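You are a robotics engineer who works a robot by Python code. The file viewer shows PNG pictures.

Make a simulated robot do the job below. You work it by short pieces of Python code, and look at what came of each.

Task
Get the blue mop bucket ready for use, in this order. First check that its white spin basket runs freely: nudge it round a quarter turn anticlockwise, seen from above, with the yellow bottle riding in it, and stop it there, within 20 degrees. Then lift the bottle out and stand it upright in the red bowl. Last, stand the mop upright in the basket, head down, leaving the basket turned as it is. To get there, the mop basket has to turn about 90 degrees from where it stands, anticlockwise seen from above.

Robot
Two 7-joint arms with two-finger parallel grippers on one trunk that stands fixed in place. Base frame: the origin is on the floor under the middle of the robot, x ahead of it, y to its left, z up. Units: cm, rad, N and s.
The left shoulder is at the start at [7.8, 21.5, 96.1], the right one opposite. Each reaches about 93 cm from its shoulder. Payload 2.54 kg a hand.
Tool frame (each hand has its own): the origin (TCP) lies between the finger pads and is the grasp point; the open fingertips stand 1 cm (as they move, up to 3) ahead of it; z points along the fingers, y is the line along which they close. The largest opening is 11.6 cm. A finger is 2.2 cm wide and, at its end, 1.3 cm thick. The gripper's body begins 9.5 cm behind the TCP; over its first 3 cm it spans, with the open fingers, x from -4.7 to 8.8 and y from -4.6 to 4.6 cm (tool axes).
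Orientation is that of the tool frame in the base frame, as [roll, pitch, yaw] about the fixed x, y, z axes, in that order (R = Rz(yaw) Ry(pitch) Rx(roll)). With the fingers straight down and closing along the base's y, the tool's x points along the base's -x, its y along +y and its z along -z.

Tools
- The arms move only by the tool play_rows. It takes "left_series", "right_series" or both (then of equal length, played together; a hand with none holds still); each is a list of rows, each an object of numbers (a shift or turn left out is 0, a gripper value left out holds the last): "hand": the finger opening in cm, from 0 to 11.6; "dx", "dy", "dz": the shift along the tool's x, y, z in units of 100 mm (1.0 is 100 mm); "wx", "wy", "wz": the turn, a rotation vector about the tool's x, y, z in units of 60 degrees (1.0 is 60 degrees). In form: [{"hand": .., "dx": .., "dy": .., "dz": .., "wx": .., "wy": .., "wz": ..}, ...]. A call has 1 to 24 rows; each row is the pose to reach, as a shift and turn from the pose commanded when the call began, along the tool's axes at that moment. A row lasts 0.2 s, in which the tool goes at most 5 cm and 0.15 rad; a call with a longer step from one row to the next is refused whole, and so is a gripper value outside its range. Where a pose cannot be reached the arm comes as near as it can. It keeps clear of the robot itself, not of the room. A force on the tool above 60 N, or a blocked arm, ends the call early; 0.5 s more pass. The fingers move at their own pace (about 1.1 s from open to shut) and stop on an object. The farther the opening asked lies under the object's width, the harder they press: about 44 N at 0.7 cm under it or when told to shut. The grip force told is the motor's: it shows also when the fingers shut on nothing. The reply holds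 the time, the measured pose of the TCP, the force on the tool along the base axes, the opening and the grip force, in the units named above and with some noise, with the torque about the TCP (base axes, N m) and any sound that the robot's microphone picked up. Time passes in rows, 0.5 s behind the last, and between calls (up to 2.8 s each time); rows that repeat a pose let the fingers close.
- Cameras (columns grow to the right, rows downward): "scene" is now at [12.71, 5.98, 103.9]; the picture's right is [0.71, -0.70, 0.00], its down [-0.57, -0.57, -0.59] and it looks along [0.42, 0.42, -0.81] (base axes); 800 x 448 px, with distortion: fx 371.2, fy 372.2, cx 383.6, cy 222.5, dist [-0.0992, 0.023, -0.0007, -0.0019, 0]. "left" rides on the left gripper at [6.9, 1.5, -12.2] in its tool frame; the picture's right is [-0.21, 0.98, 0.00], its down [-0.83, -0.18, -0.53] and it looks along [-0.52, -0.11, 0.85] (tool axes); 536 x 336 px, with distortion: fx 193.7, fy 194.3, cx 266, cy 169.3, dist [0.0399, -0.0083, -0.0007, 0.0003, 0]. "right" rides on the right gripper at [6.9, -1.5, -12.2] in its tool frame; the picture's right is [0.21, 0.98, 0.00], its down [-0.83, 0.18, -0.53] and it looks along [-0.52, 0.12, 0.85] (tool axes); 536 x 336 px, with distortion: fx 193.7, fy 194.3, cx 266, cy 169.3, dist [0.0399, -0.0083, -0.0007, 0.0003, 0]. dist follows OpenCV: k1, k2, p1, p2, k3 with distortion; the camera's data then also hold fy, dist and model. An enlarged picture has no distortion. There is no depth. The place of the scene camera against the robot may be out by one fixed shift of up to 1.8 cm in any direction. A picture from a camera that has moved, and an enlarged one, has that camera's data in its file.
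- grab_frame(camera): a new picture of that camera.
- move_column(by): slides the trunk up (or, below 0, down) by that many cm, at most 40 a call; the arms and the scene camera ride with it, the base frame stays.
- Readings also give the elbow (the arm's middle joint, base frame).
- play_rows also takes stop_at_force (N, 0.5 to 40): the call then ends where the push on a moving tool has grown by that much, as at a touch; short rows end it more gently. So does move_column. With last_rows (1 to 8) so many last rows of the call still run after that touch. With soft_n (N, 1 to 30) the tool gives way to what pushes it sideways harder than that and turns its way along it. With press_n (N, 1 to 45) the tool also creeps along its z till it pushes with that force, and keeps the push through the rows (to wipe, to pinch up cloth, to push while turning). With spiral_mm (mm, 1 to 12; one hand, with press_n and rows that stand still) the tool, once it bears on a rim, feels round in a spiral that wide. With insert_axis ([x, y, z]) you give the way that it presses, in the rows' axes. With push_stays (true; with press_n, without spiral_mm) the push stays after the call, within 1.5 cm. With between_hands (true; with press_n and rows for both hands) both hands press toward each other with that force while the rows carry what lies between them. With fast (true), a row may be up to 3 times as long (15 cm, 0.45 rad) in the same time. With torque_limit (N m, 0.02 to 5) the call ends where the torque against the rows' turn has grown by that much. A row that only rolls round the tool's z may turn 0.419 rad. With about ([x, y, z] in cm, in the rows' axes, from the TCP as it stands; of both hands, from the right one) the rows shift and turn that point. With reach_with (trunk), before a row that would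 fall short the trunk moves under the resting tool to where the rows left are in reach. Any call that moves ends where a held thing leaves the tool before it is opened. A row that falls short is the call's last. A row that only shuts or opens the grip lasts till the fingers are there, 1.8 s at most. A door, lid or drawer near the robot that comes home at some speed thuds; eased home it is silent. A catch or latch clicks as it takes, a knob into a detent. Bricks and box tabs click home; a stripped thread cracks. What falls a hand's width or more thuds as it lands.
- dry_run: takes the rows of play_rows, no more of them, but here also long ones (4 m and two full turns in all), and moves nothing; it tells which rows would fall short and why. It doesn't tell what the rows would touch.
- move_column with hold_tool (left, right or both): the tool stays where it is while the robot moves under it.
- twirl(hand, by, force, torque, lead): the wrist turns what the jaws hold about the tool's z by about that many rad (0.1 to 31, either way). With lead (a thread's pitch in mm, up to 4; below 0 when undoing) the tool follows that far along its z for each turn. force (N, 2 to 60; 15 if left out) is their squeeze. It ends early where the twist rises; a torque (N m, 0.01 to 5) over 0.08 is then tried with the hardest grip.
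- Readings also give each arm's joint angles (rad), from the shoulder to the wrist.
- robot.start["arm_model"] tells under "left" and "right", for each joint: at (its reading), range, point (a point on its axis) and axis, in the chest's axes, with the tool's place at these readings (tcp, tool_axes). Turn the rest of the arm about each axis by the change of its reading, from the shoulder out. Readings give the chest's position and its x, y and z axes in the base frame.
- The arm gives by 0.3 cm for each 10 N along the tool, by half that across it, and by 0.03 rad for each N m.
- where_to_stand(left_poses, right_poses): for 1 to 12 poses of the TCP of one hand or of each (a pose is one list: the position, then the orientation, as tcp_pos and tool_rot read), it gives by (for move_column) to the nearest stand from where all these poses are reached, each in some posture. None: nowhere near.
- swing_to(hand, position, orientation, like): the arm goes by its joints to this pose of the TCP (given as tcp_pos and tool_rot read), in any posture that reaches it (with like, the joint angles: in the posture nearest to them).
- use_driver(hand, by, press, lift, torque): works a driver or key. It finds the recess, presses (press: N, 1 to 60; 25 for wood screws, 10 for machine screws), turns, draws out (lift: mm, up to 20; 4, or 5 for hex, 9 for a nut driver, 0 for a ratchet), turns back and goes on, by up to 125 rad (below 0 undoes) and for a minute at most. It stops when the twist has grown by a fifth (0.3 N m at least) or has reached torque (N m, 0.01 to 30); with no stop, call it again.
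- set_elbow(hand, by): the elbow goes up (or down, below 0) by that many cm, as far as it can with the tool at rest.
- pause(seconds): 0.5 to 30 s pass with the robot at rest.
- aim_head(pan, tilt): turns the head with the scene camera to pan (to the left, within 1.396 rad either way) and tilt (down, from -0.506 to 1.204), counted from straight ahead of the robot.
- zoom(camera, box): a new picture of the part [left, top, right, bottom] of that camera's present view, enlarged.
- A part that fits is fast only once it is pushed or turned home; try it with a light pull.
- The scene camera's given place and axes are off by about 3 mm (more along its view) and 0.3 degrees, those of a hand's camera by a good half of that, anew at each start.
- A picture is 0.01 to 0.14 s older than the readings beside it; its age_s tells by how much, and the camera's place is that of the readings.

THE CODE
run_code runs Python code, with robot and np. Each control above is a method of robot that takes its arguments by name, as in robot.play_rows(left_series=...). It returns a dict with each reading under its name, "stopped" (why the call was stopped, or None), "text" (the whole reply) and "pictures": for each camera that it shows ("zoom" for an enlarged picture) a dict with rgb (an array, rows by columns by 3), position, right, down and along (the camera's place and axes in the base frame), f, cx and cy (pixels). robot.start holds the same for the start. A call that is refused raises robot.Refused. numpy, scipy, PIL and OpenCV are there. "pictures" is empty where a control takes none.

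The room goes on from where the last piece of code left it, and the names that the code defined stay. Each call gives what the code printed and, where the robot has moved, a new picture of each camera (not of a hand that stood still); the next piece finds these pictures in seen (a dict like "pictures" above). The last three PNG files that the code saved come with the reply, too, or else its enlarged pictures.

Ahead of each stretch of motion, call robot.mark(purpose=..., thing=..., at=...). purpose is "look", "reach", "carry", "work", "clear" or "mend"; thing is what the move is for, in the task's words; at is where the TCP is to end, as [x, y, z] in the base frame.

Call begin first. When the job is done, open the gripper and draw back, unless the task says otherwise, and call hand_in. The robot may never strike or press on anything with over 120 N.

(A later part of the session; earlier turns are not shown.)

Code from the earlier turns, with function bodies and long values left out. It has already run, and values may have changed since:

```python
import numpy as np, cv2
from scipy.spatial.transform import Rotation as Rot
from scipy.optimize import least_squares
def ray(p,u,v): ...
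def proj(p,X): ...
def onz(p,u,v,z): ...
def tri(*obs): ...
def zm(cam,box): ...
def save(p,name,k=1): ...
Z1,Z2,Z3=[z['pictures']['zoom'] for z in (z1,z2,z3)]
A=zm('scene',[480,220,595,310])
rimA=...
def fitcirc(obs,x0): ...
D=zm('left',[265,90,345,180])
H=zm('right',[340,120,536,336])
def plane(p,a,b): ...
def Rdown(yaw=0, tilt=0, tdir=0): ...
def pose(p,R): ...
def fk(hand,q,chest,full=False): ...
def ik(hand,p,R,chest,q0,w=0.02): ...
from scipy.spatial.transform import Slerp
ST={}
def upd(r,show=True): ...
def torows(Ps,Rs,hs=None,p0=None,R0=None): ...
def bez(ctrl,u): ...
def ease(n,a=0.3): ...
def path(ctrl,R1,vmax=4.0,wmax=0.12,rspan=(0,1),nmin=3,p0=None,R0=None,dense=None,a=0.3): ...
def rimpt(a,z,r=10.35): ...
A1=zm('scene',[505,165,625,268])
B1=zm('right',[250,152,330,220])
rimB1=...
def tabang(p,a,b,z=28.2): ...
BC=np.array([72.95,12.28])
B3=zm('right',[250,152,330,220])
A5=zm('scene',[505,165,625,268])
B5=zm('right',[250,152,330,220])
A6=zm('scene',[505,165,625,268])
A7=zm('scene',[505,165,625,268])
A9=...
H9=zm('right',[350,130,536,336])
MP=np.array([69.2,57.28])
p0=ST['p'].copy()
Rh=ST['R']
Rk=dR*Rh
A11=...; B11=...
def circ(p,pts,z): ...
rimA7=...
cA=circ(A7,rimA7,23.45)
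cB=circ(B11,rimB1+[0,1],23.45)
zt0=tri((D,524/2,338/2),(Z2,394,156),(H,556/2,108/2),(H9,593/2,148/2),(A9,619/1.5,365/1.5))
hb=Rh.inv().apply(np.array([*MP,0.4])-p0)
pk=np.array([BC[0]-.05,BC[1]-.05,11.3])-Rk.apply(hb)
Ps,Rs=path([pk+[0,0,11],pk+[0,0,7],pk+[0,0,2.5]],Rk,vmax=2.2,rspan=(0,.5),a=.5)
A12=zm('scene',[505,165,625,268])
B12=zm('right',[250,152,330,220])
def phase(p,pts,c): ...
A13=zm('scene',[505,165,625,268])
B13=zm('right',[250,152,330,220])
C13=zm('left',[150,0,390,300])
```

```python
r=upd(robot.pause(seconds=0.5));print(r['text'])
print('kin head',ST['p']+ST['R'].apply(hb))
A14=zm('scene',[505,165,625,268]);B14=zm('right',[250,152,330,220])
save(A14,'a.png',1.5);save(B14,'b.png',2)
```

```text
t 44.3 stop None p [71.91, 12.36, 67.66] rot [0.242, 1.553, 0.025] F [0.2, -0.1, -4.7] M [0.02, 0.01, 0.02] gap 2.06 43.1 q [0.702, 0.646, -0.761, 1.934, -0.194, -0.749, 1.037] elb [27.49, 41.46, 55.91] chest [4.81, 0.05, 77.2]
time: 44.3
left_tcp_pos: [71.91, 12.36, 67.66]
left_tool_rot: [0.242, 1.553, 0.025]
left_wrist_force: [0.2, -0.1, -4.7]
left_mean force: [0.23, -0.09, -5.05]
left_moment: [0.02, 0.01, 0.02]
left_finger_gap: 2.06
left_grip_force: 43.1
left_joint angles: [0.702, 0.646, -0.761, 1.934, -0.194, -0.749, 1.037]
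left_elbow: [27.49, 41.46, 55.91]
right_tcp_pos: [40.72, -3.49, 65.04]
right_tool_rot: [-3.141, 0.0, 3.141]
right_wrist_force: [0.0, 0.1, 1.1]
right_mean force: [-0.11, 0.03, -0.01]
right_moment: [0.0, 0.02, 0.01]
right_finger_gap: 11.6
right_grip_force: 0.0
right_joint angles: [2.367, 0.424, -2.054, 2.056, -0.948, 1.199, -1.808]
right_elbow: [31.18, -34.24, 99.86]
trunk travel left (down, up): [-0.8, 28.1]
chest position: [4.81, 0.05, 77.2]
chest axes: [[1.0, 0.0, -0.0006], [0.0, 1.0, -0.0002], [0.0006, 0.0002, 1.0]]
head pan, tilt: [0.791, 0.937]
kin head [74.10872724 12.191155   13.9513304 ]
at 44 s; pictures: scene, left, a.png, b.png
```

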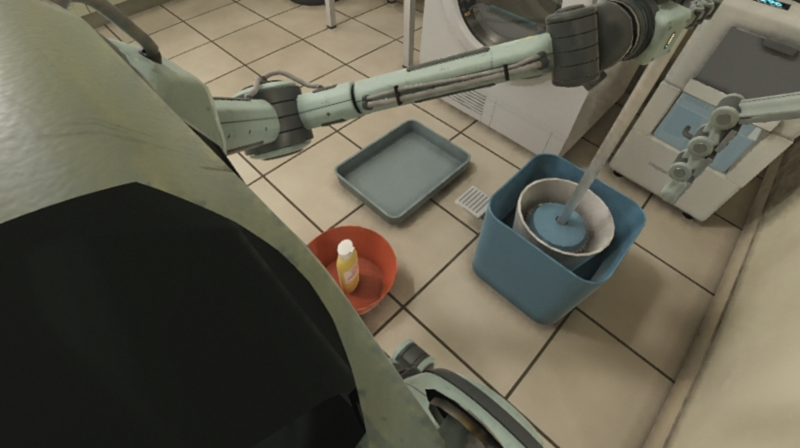

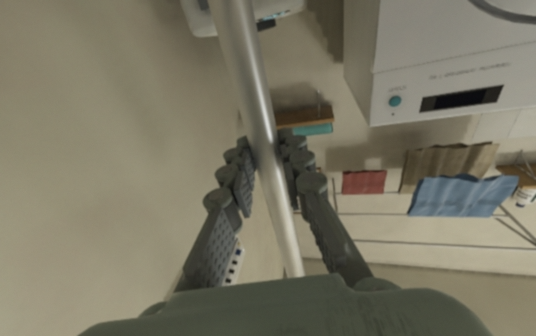

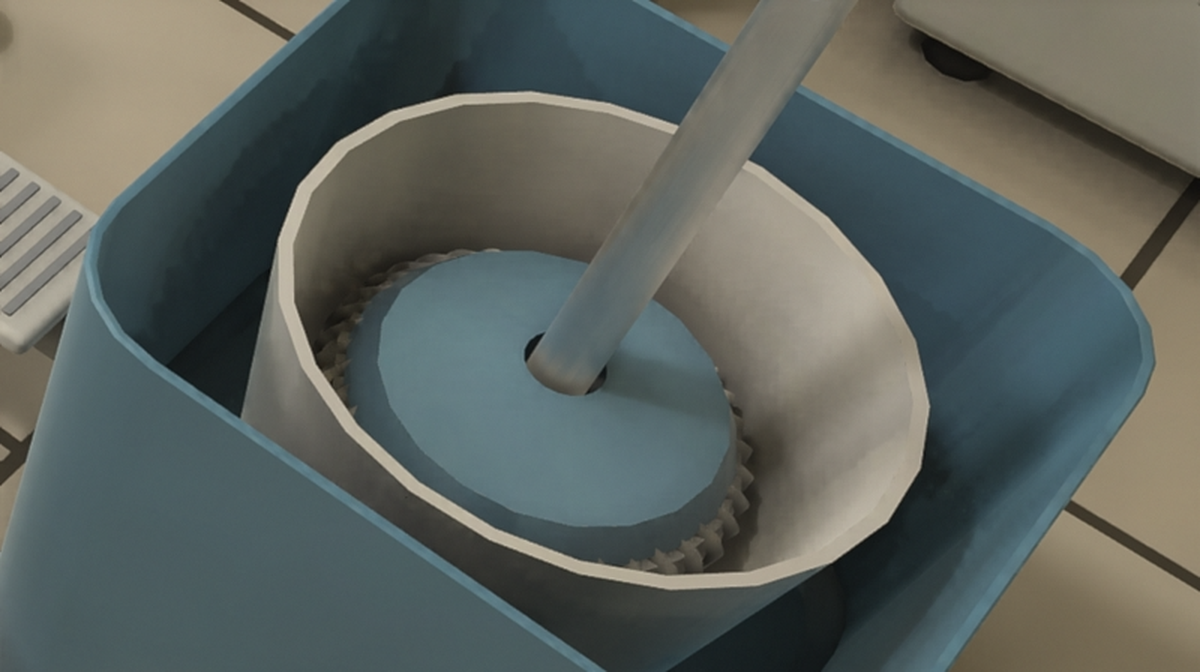

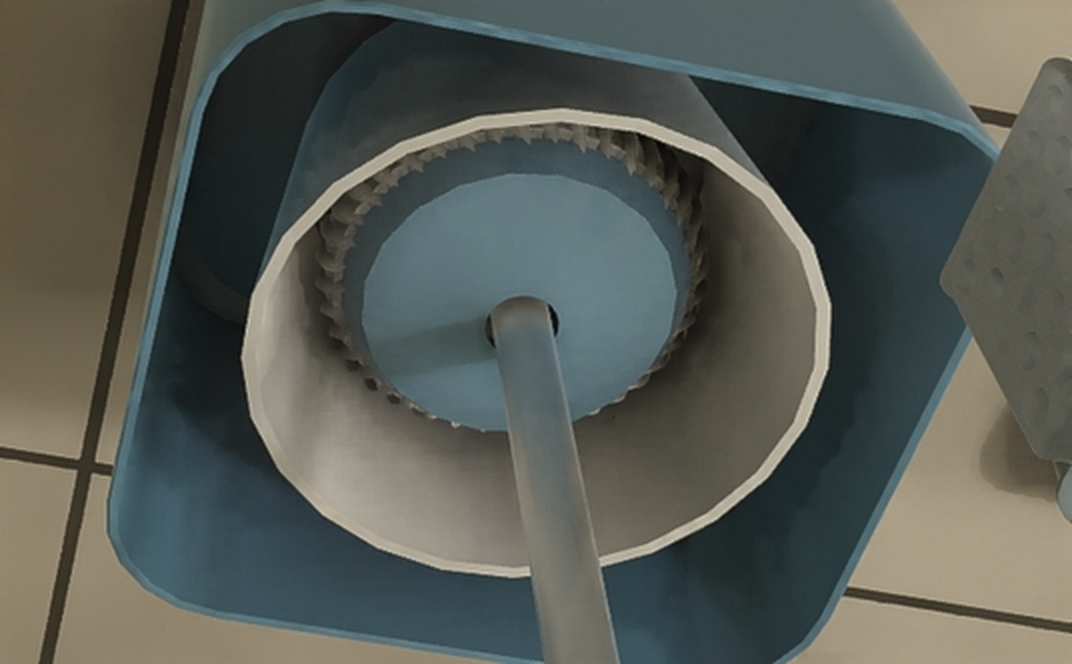

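```python
print(onz(A14,566/1.5,364/1.5,20.1)[:2]-cA[:2],onz(B14,522/2,326/2,20.1)[:2]-cB[:2])
p=ST['p'].copy();Rn=ST['R']
Rt=Slerp([0,1],Rot.concatenate([Rn,Rk]))
dz=np.cumsum([.1,.2,.3,.35,.35,.3,.25,.2]+[.14]*14)
f=np.clip(np.arange(1,23)/7,0,1);f=f*f*(3-2*f)
rows=torows([p+[-.1*k,0,-z] for z,k in zip(dz,f)],Rt(f*.62))
r=upd(robot.play_rows(left_series=rows,stop_at_force=5))
print('kin head',ST['p']+ST['R'].apply(hb))
A15=zm('scene',[505,165,625,268]);B15=zm('right',[250,152,330,220])
save(A15,'a.png',1.5);save(B15,'b.png',2)
```

```text
[0.86451863 0.09362618] [0.89540067 0.11215474]
t 47.9 stop stopped in row 16 (left hand): the force on the tool changed by as much as was asked; the commanded pose now lies on the row's line, as far along as the tool got p [71.66, 12.3, 64.97] rot [3.134, 1.562, 2.925] F [-0.8, 0.4, -1.4] M [-0.03, 0.03, 0.01] gap 2.06 43.4 q [0.66, 0.637, -0.768, 1.922, -0.232, -0.742, 1.058] elb [26.87, 41.23, 55.03] chest [4.85, 0.12, 77.29]
kin head [72.44270979 12.21879947 11.22183843]
at 48 s; pictures: scene, left, a.png, b.png
```

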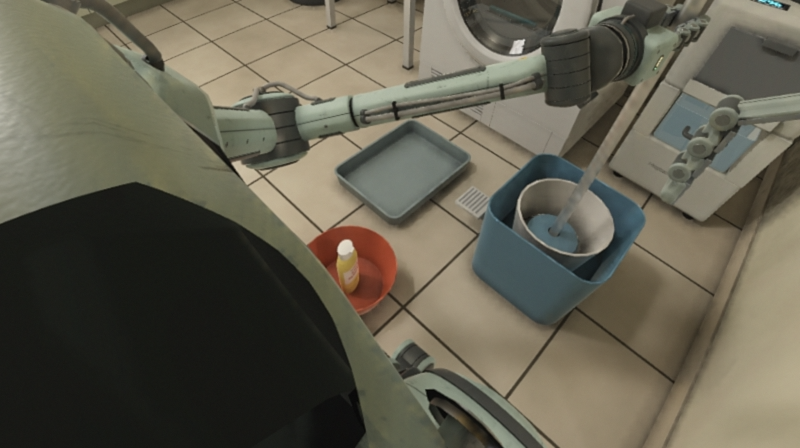

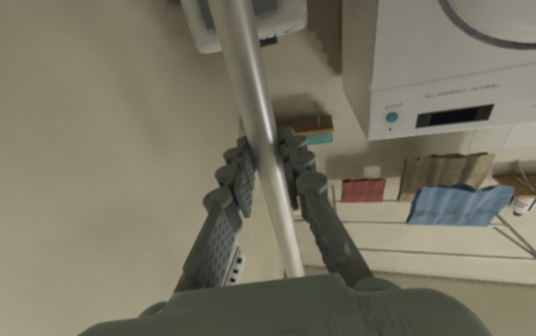

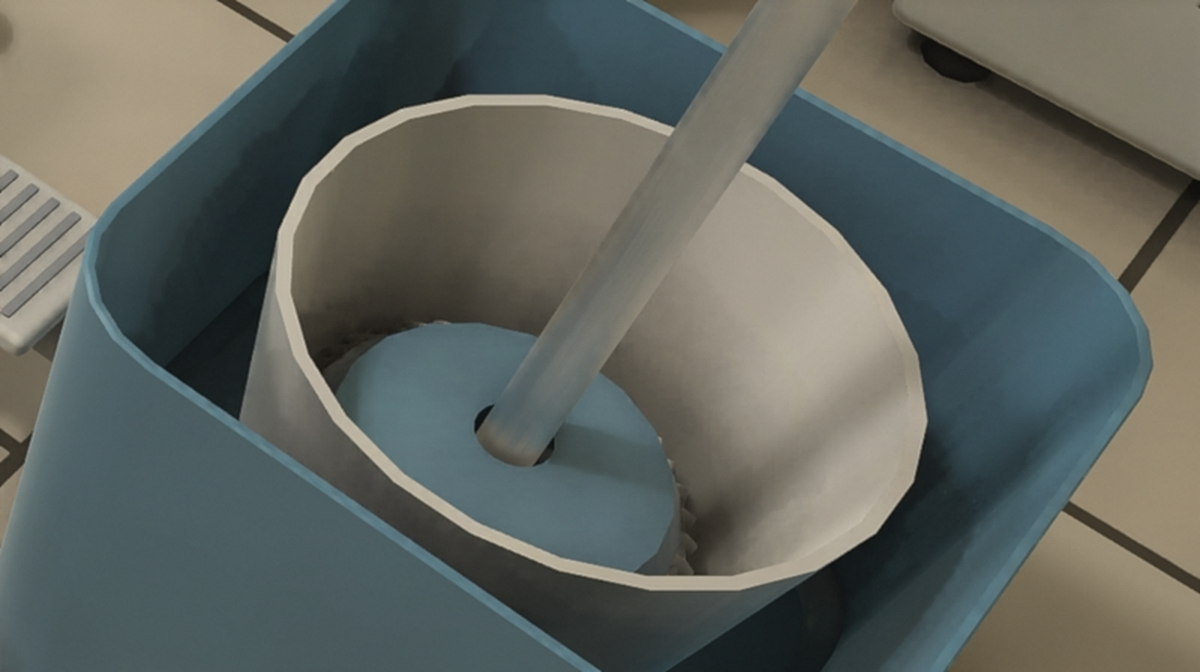

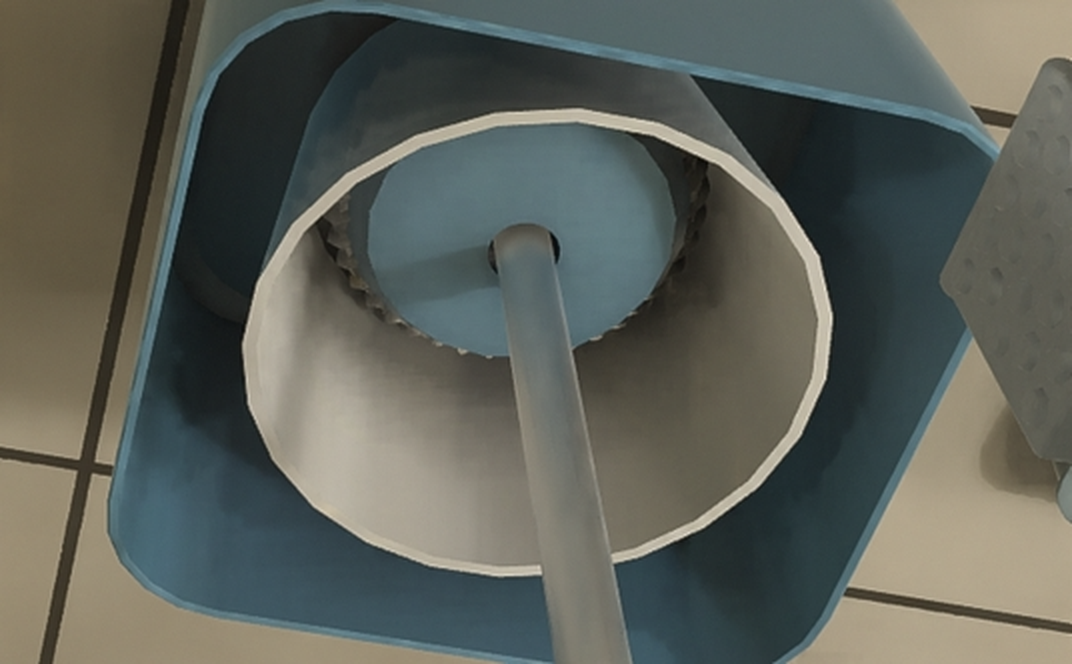

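```python
print('phase',phase(A15,np.array([(469,94),(547,95),(627,109),(400,108),(344,137),(302,179),(276,234),(654,591),(742,590),(559,571),(877,533),(914,483),(927,422)])/1.5,cA))
print(onz(A15,514/1.5,435/1.5,17.4)[:2]-cA[:2],onz(B15,524/2,252/2,17.4)[:2]-cB[:2])
from scipy.ndimage import gaussian_filter,map_coordinates
def unwrap(p,c):
    a=np.radians(np.arange(-130,130,.25));z=np.linspace(23.1,13,110)
    aa,zz=np.meshgrid(a,z);rr=8.07+(10.1-8.07)*(zz-11.3)/12.1
    X=np.stack([c[0]+rr*np.cos(aa),c[1]+rr*np.sin(aa),zz],-1).reshape(-1,3)
    uv=proj(p,X);g=p['rgb'].astype(float).mean(2)
    im=np.log(map_coordinates(g,[uv[:,1],uv[:,0]],order=1).reshape(aa.shape)+5)
    return np.clip(128+2500*(gaussian_filter(im,1.2)-gaussian_filter(im,9)),0,255).astype(np.uint8)
save(np.vstack([unwrap(p,cA) for p in (A1,A5,A7,A12,A14,A15)]),'a.png',1.2)
save(np.vstack([unwrap(p,cB) for p in (B1,B3,B5,B12,B14,B15)]),'b.png',1.2)
```

```text
phase -7.0
[-0.62484736  0.06558412] [-0.63931311  0.03411375]
at 48 s; pictures: a.png, b.png
```

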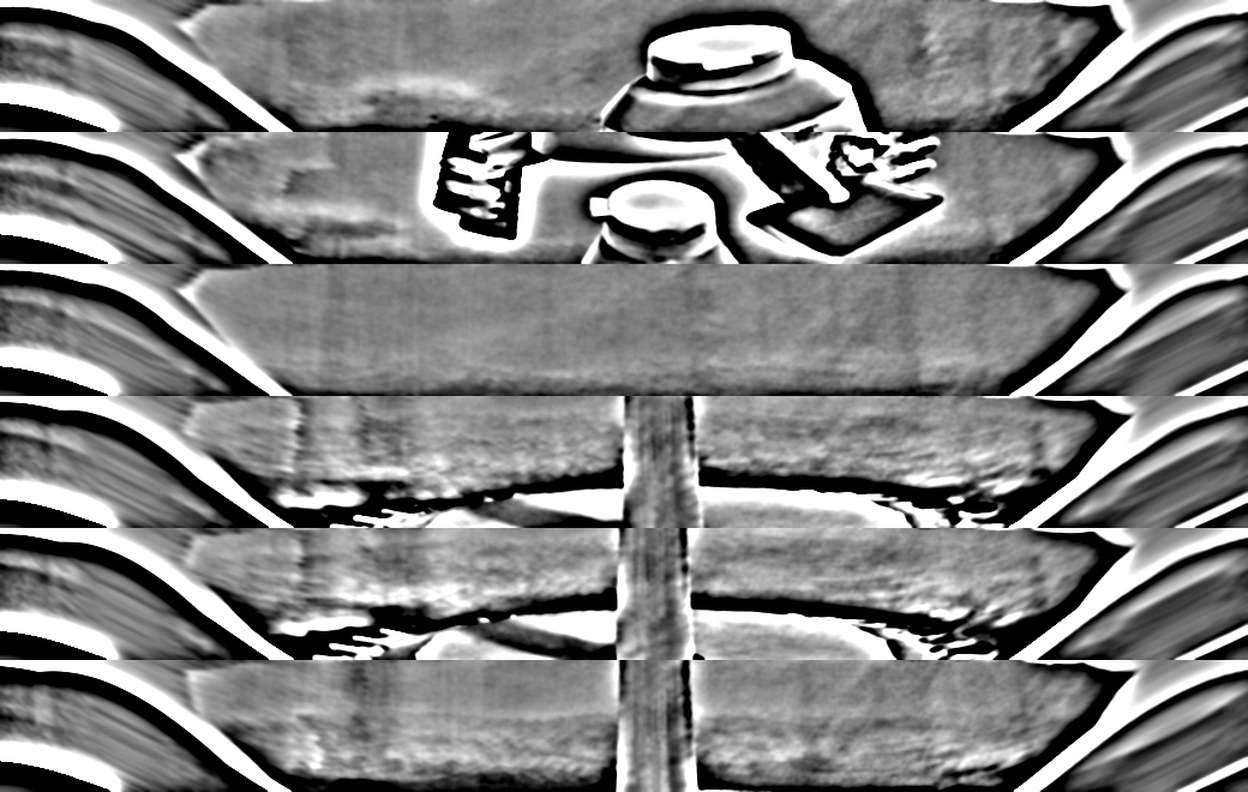

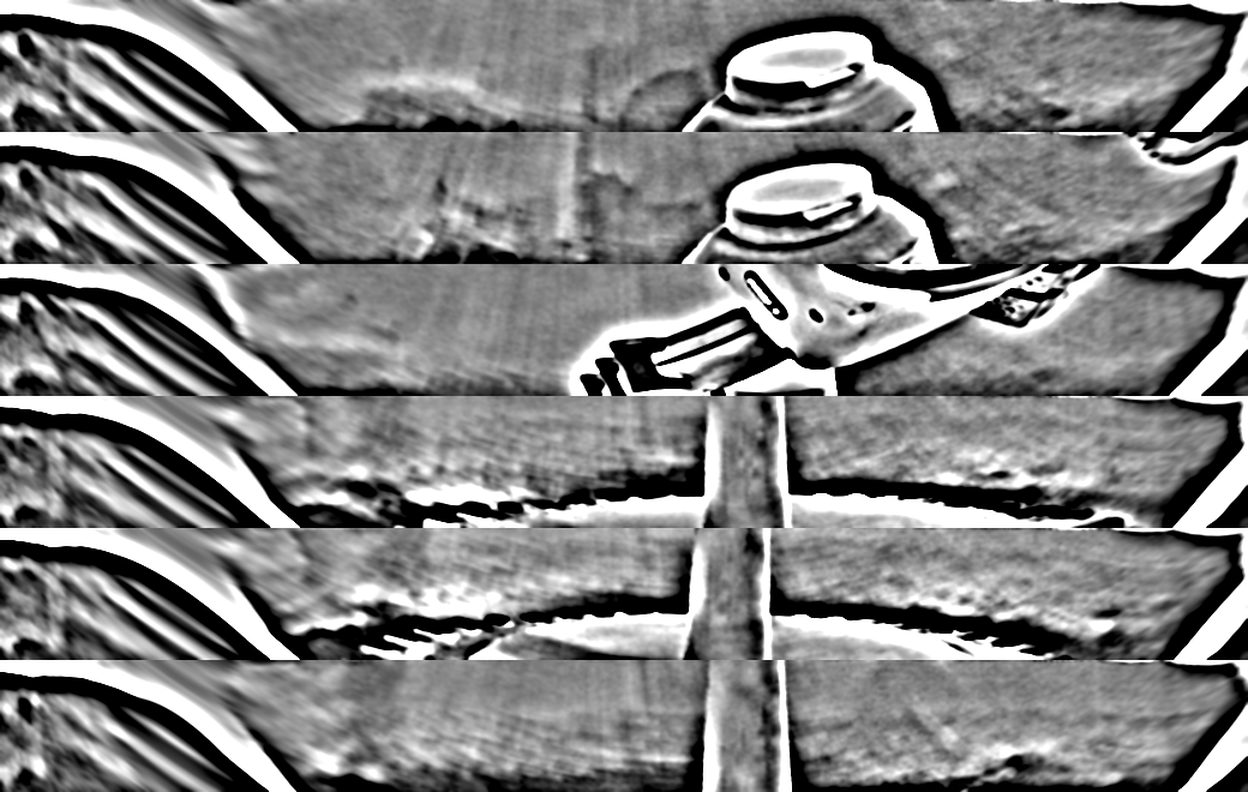

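```python
def unw(p,c,s1=1.5,s2=7):
    a=np.radians(np.arange(-80,90,.25));z=np.linspace(22.8,16.5,120)
    aa,zz=np.meshgrid(a,z);rr=8.07+(10.1-8.07)*(zz-11.3)/12.1
    X=np.stack([c[0]+rr*np.cos(aa),c[1]+rr*np.sin(aa),zz],-1).reshape(-1,3)
    uv=proj(p,X);g=p['rgb'].astype(float).mean(2)
    im=np.log(map_coordinates(g,[uv[:,1],uv[:,0]],order=1).reshape(aa.shape)+5)
    return gaussian_filter(im,s1)-gaussian_filter(im,s2)
stack=[zm('scene',[505,165,625,268]) for _ in range(4)]
A16=dict(stack[0]);A16['rgb']=np.mean([q['rgb'] for q in stack],0)
U={k:unw(p,cA) for k,p in dict(A1=A1,A6=A6,A7=A7,A12=A12,A14=A14,A16=A16).items()}
save(np.vstack([np.clip(128+u*14000,0,255).astype(np.uint8) for u in U.values()]),'a.png',1.6)
def corr(u,v):
    def prep(u):
        e=np.sqrt(gaussian_filter(u*u,10));u=u/(e+.001);u[e>.006]=0;return u-u.mean(1,keepdims=True)*(e<=.006)
    u,v=prep(u),prep(v);sh=np.arange(-140,141);c=[]
    for k in sh:
        a,b=(u[:,:u.shape[1]-k],v[:,k:]) if k>=0 else (u[:,-k:],v[:,:k])
        c.append((a*b).sum()/np.sqrt((a*a).sum()*(b*b).sum()))
    c=np.array(c);pk_=[i for i in range(1,len(c)-1) if c[i]>c[i-1] and c[i]>c[i+1]];pk_.sort(key=lambda i:-c[i])
    return [(float(sh[i]*.25),round(float(c[i]),2)) for i in pk_[:5]]
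for a,b in [('A6','A7'),('A7','A12'),('A7','A14'),('A14','A16'),('A7','A16'),('A6','A16')]: print(a,b,corr(U[a],U[b]))
```

```text
A6 A7 [(0.0, 0.17), (21.75, 0.1), (25.0, 0.08), (-31.5, 0.07), (28.25, 0.06)]
A7 A12 [(-2.25, 0.1), (-0.25, 0.08), (2.75, 0.04), (4.75, 0.03), (33.25, 0.03)]
A7 A14 [(-2.0, 0.06), (-18.5, 0.05), (1.75, 0.04), (26.25, 0.04), (34.75, 0.03)]
A14 A16 [(-2.0, 0.11), (-22.25, 0.1), (2.0, 0.05), (18.75, 0.04), (-32.0, 0.03)]
A7 A16 [(0.0, 0.14), (-5.0, 0.11), (2.75, 0.1), (24.25, 0.06), (-12.25, 0.04)]
A6 A16 [(23.0, 0.08), (17.0, 0.08), (-11.0, 0.08), (20.75, 0.07), (-34.0, 0.06)]
at 48 s; pictures: a.png
```

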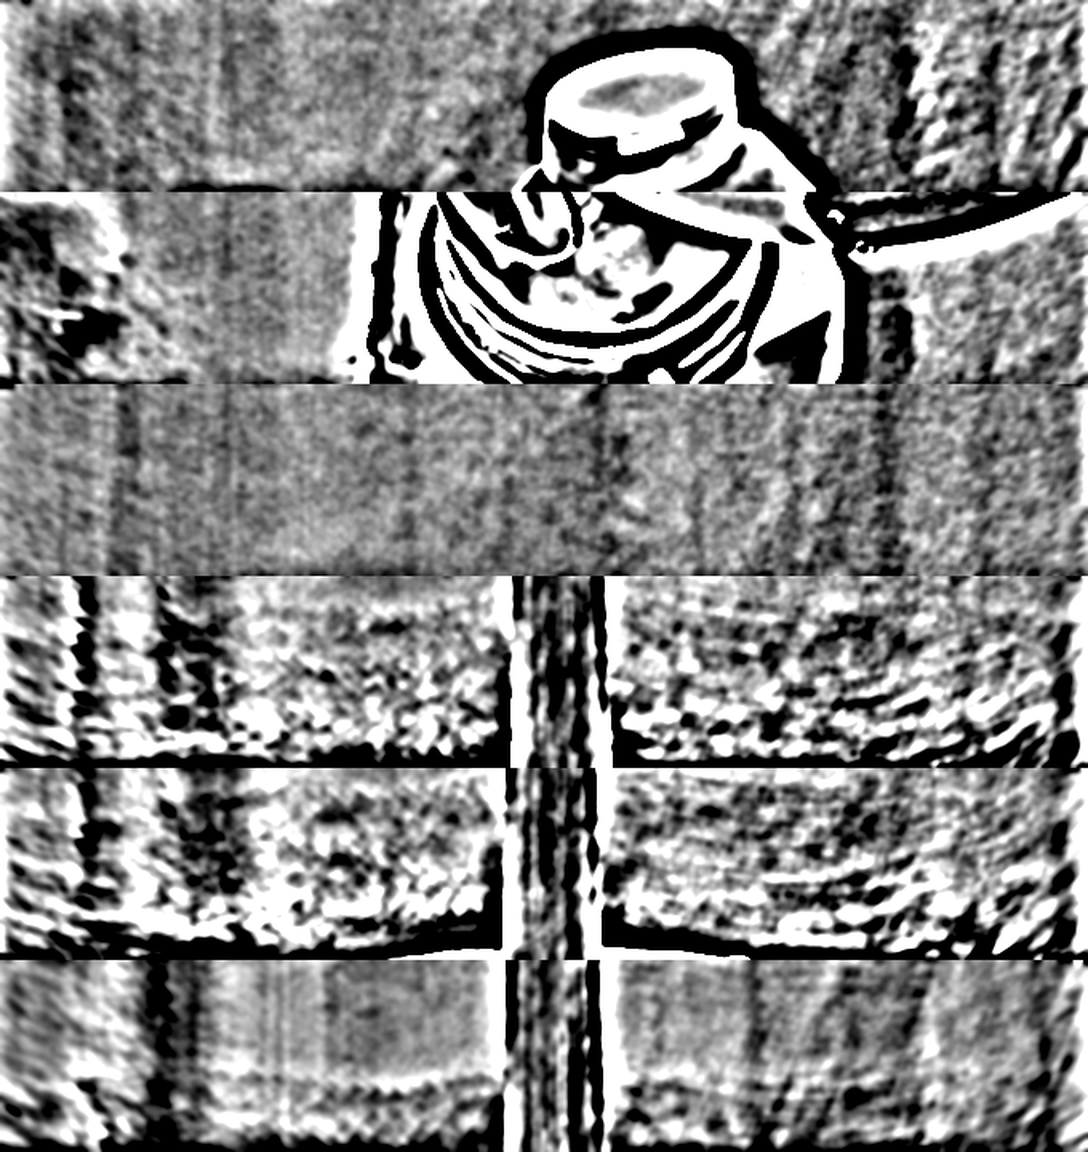

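```python
p=ST['p'].copy();Rn=ST['R'];c3=np.array([*BC,p[2]])
e=list(ease(6,.5))+[1]
Ps=[c3+Rot.from_euler('z',6.7*k,degrees=True).apply(p-c3)-[0,0,.06] for k in e];Rs=[Rot.from_euler('z',6.7*k,degrees=True)*Rn for k in e]
robot.mark(purpose='mend',thing='white spin basket',at=[float(v) for v in Ps[-1]])
r=upd(robot.play_rows(left_series=torows(Ps,Rs)))
print('kin head',ST['p']+ST['R'].apply(hb))
A17=zm('scene',[505,165,625,268]);B17=zm('right',[250,152,330,220])
save(A17,'a.png',1.5);save(B17,'b.png',2)
```

```text
t 49.4 stop None p [71.7, 12.25, 64.98] rot [3.133, 1.561, 3.039] F [-1.3, -0.4, 0.9] M [0.01, 0.01, 0.0] gap 2.06 43.8 q [0.646, 0.552, -0.759, 1.92, -0.337, -0.885, 1.059] elb [27.23, 38.74, 53.76] chest [4.83, 0.12, 77.3]
kin head [72.43343957 12.265124   11.23108431]
at 49 s; pictures: scene, left, a.png, b.png
```

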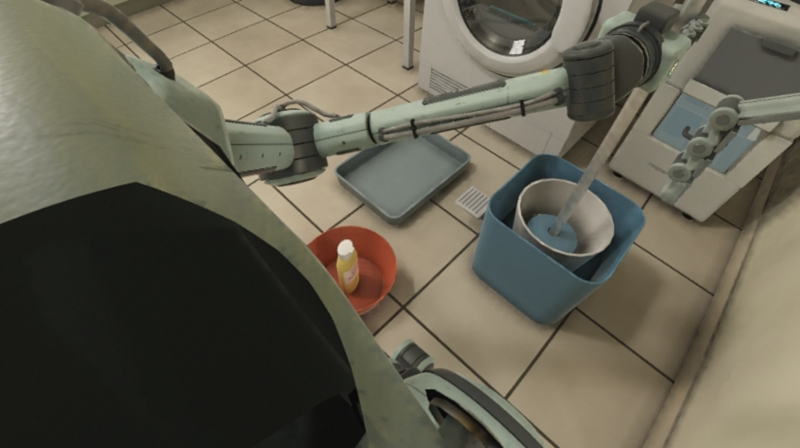

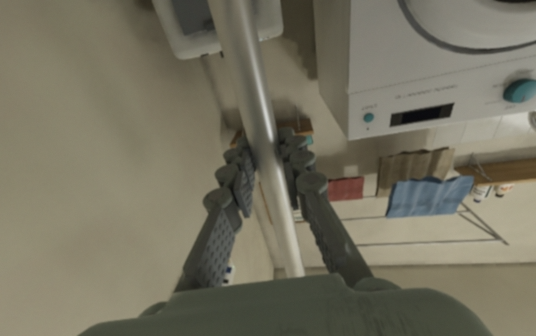

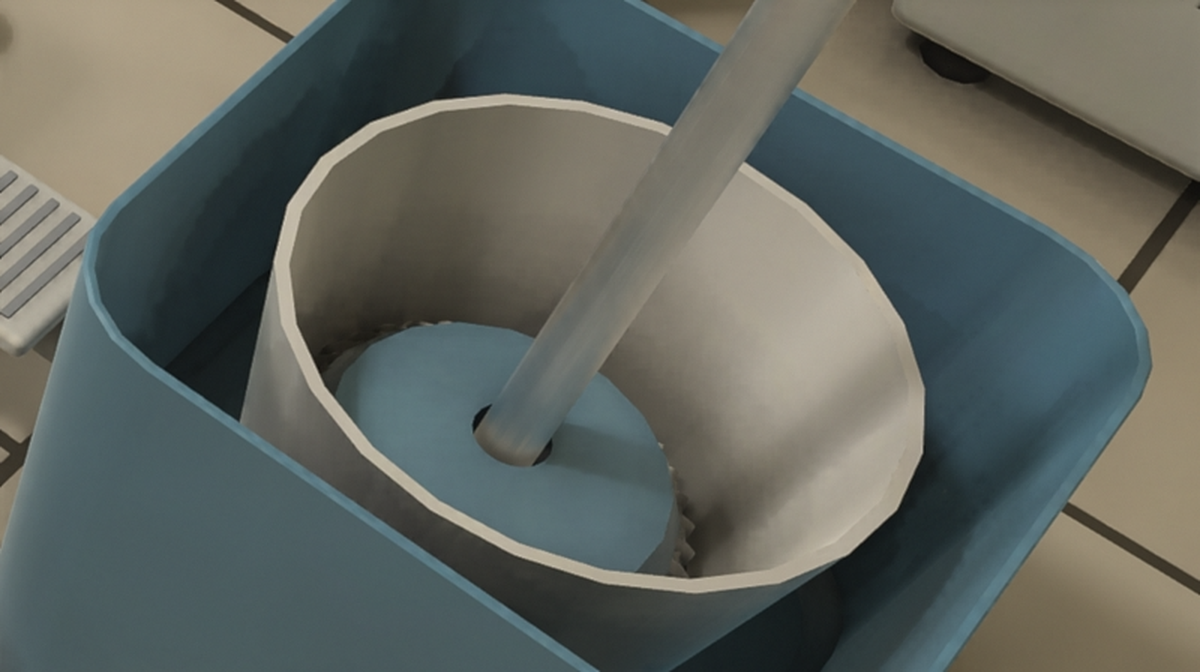

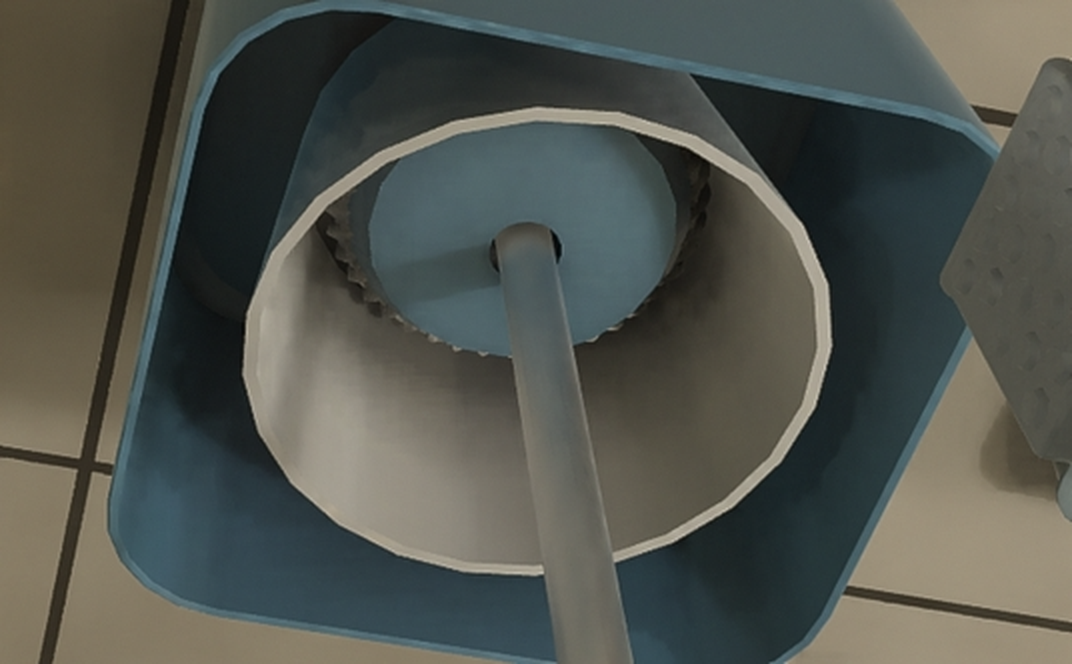

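```python
p=ST['p'].copy();zt=ST['R'].apply([0,0,1]);pe=p-14*zt+[0,7,0]
robot.mark(purpose='clear',thing='mop',at=[float(v) for v in pe])
r=upd(robot.play_rows(left_series=[{'hand':2.6},{'hand':9.0}]))
A18=zm('scene',[505,165,625,268]);B18=zm('right',[250,152,330,220])
save(A18,'a.png',1.5);save(B18,'b.png',2)
```

```text
t 51.9 stop None p [71.71, 12.28, 64.99] rot [3.113, 1.561, 3.02] F [0.6, -0.7, -0.1] M [-0.01, -0.03, -0.02] gap 8.92 0.1 q [0.644, 0.552, -0.757, 1.92, -0.339, -0.881, 1.059] elb [27.23, 38.74, 53.76] chest [4.84, 0.12, 77.29]
at 52 s; pictures: scene, left, a.png, b.png
```

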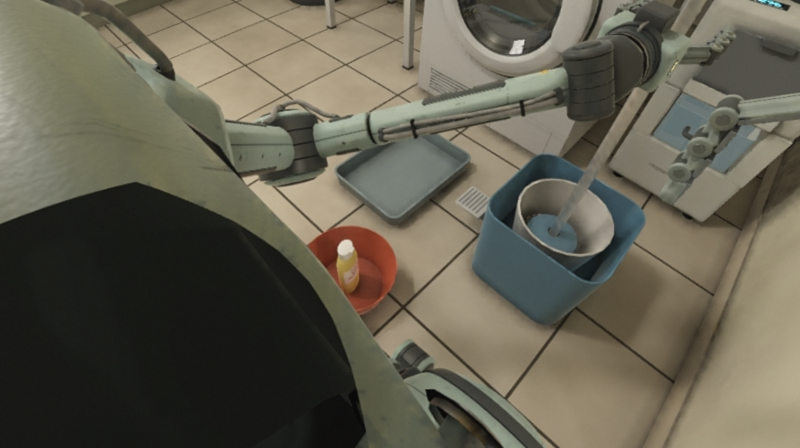

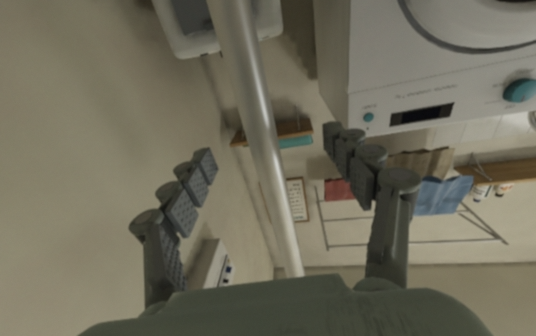

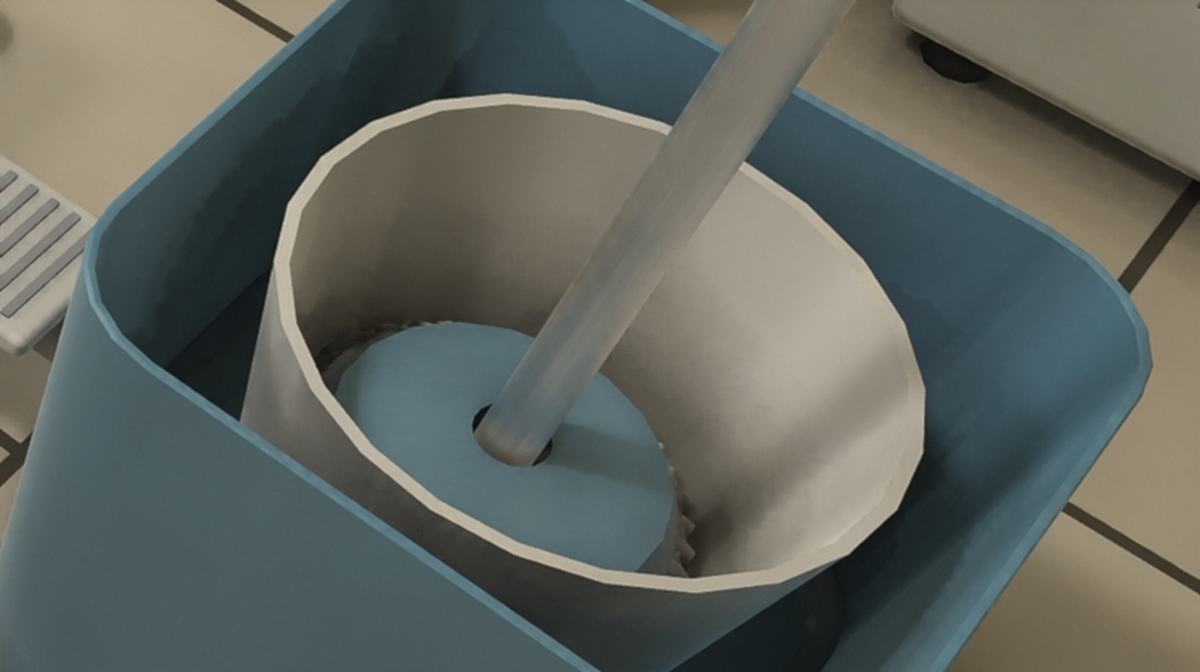

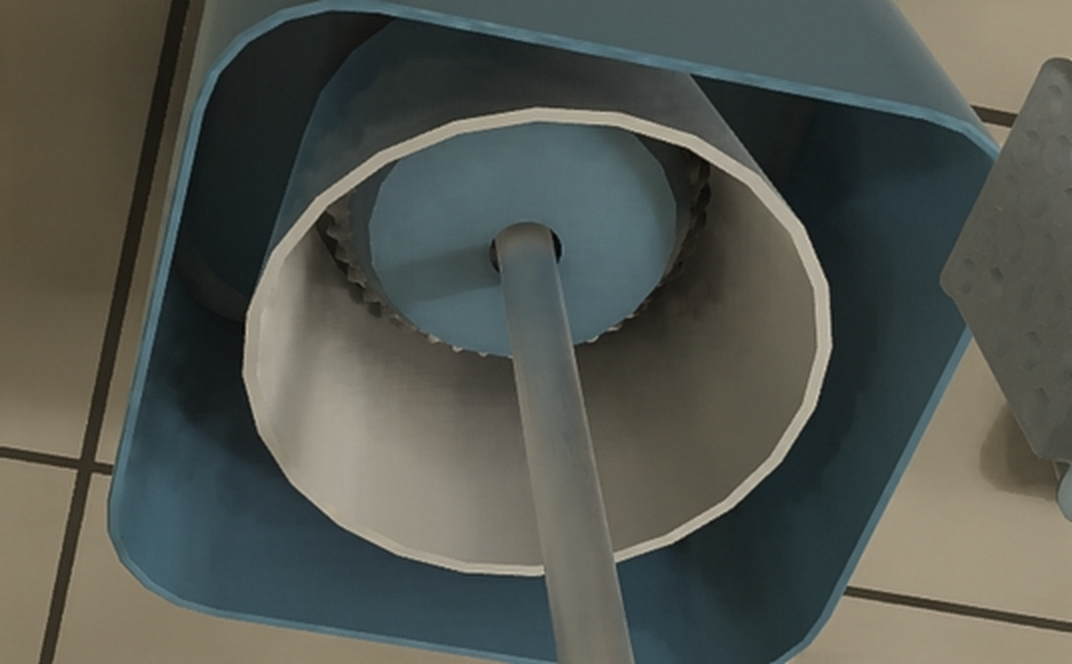

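```python
p=ST['p'].copy()
Ps,Rs=path([p-7*zt,p-12*zt+[0,1,0],pe],ST['R'],vmax=3,a=.45)
rows=torows(Ps,Rs,[11.6]*len(Ps));d=robot.dry_run(left_series=rows);print(d['text'])
if 'every row' in d['text']:
    r=upd(robot.play_rows(left_series=rows))
    A19=zm('scene',[505,165,625,268]);A20=zm('scene',[290,0,740,340]);B19=zm('right',[220,30,470,320])
    save(A19,'a.png',1.5);save(A20,'b.png',1.5);save(B19,'c.png',2)
```

```text
every row is in reach
t 54.1 stop None p [57.76, 20.38, 65.01] rot [-3.092, 1.561, 3.099] F [0.1, 0.4, 0.2] M [0.0, 0.03, -0.02] gap 11.63 0.0 q [0.264, 0.953, -0.574, 2.386, -0.374, -0.932, 1.23] elb [14.85, 49.28, 57.05] chest [4.84, 0.12, 77.3]
at 54 s; pictures: scene, left, a.png, b.png, c.png
```

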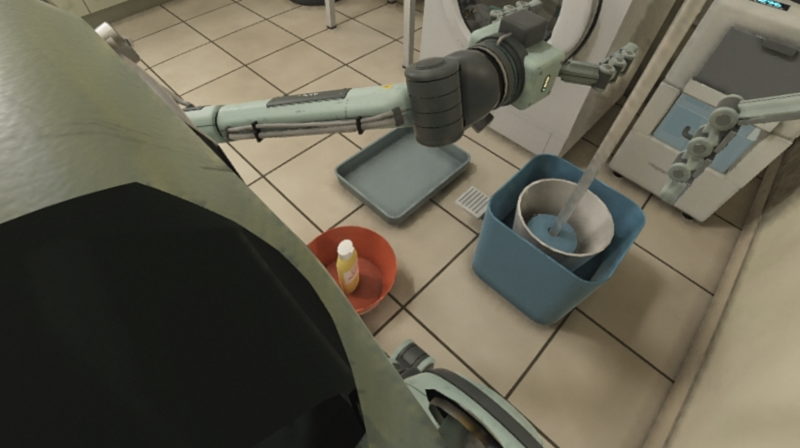

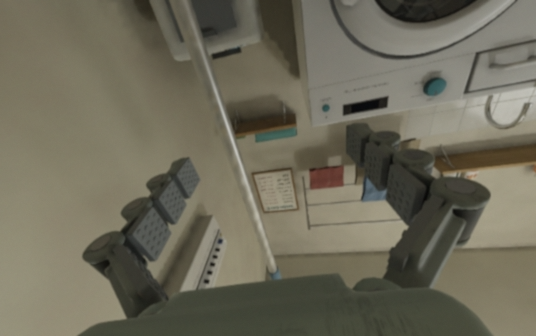

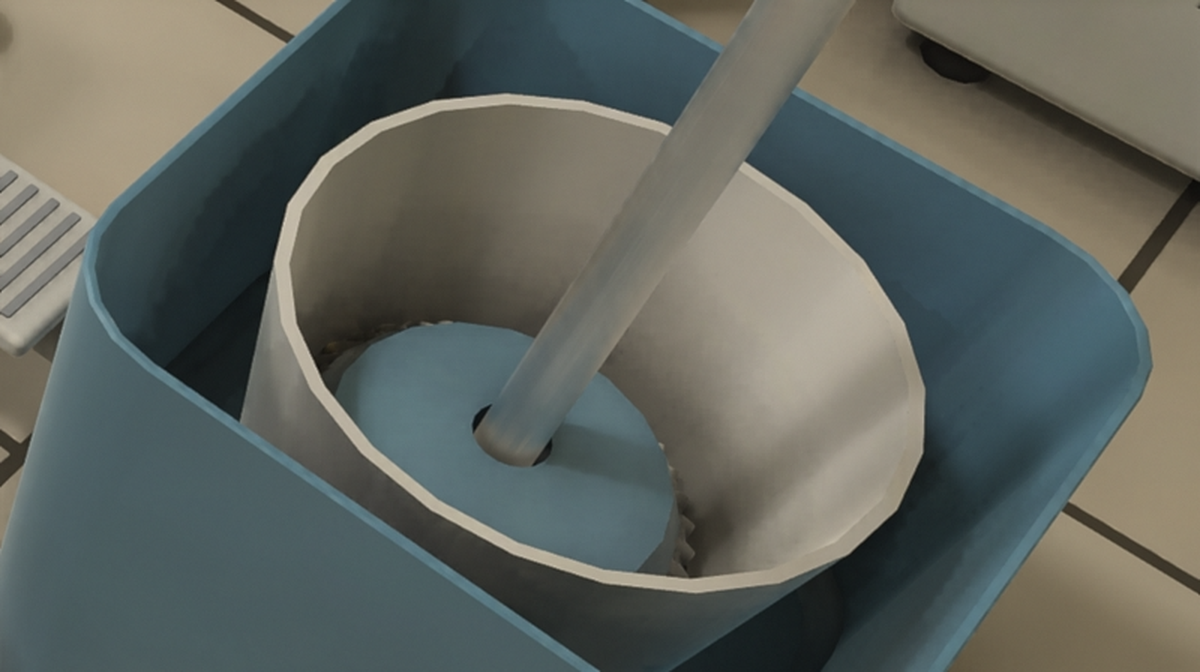

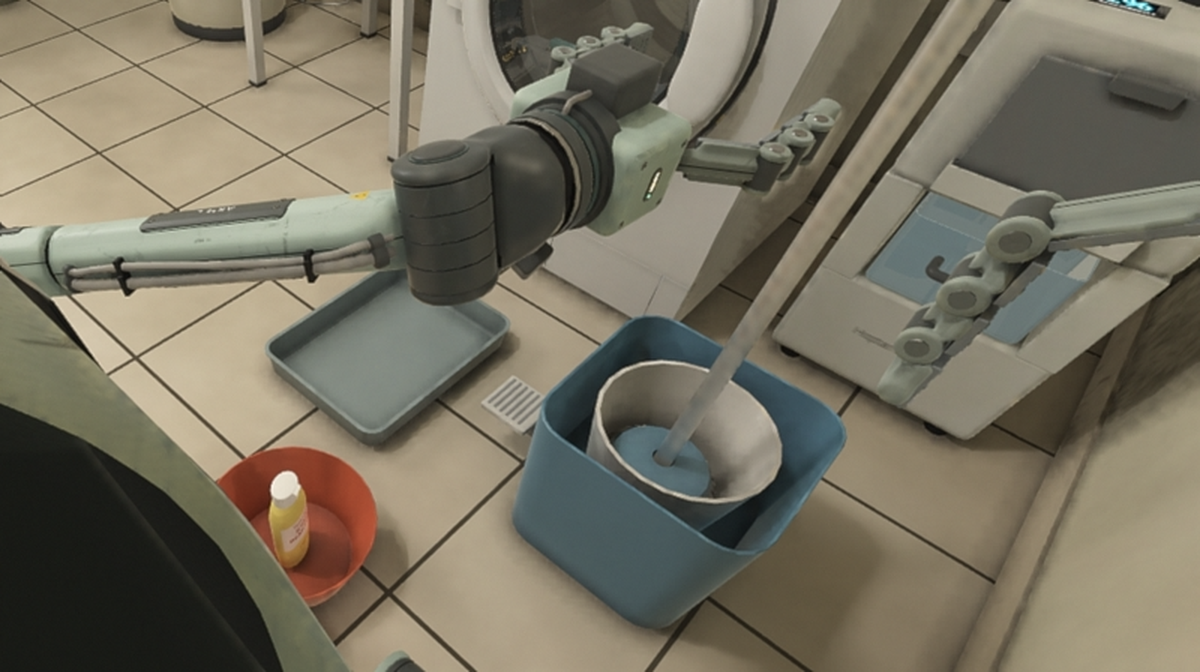

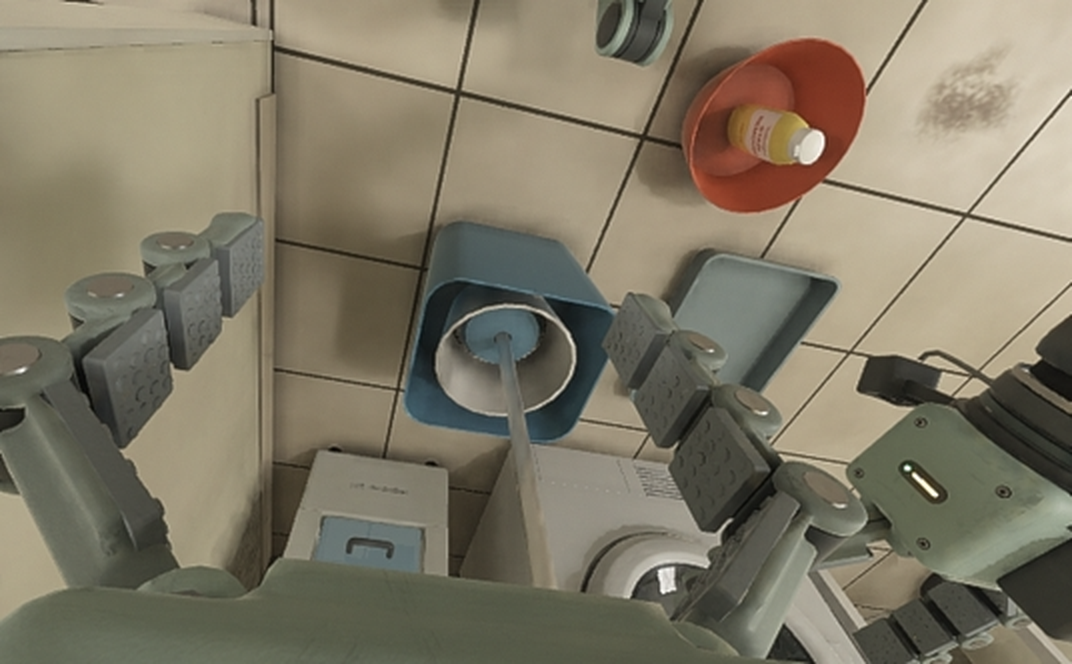

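Request:
hand_in()

```text
Handed in.
```

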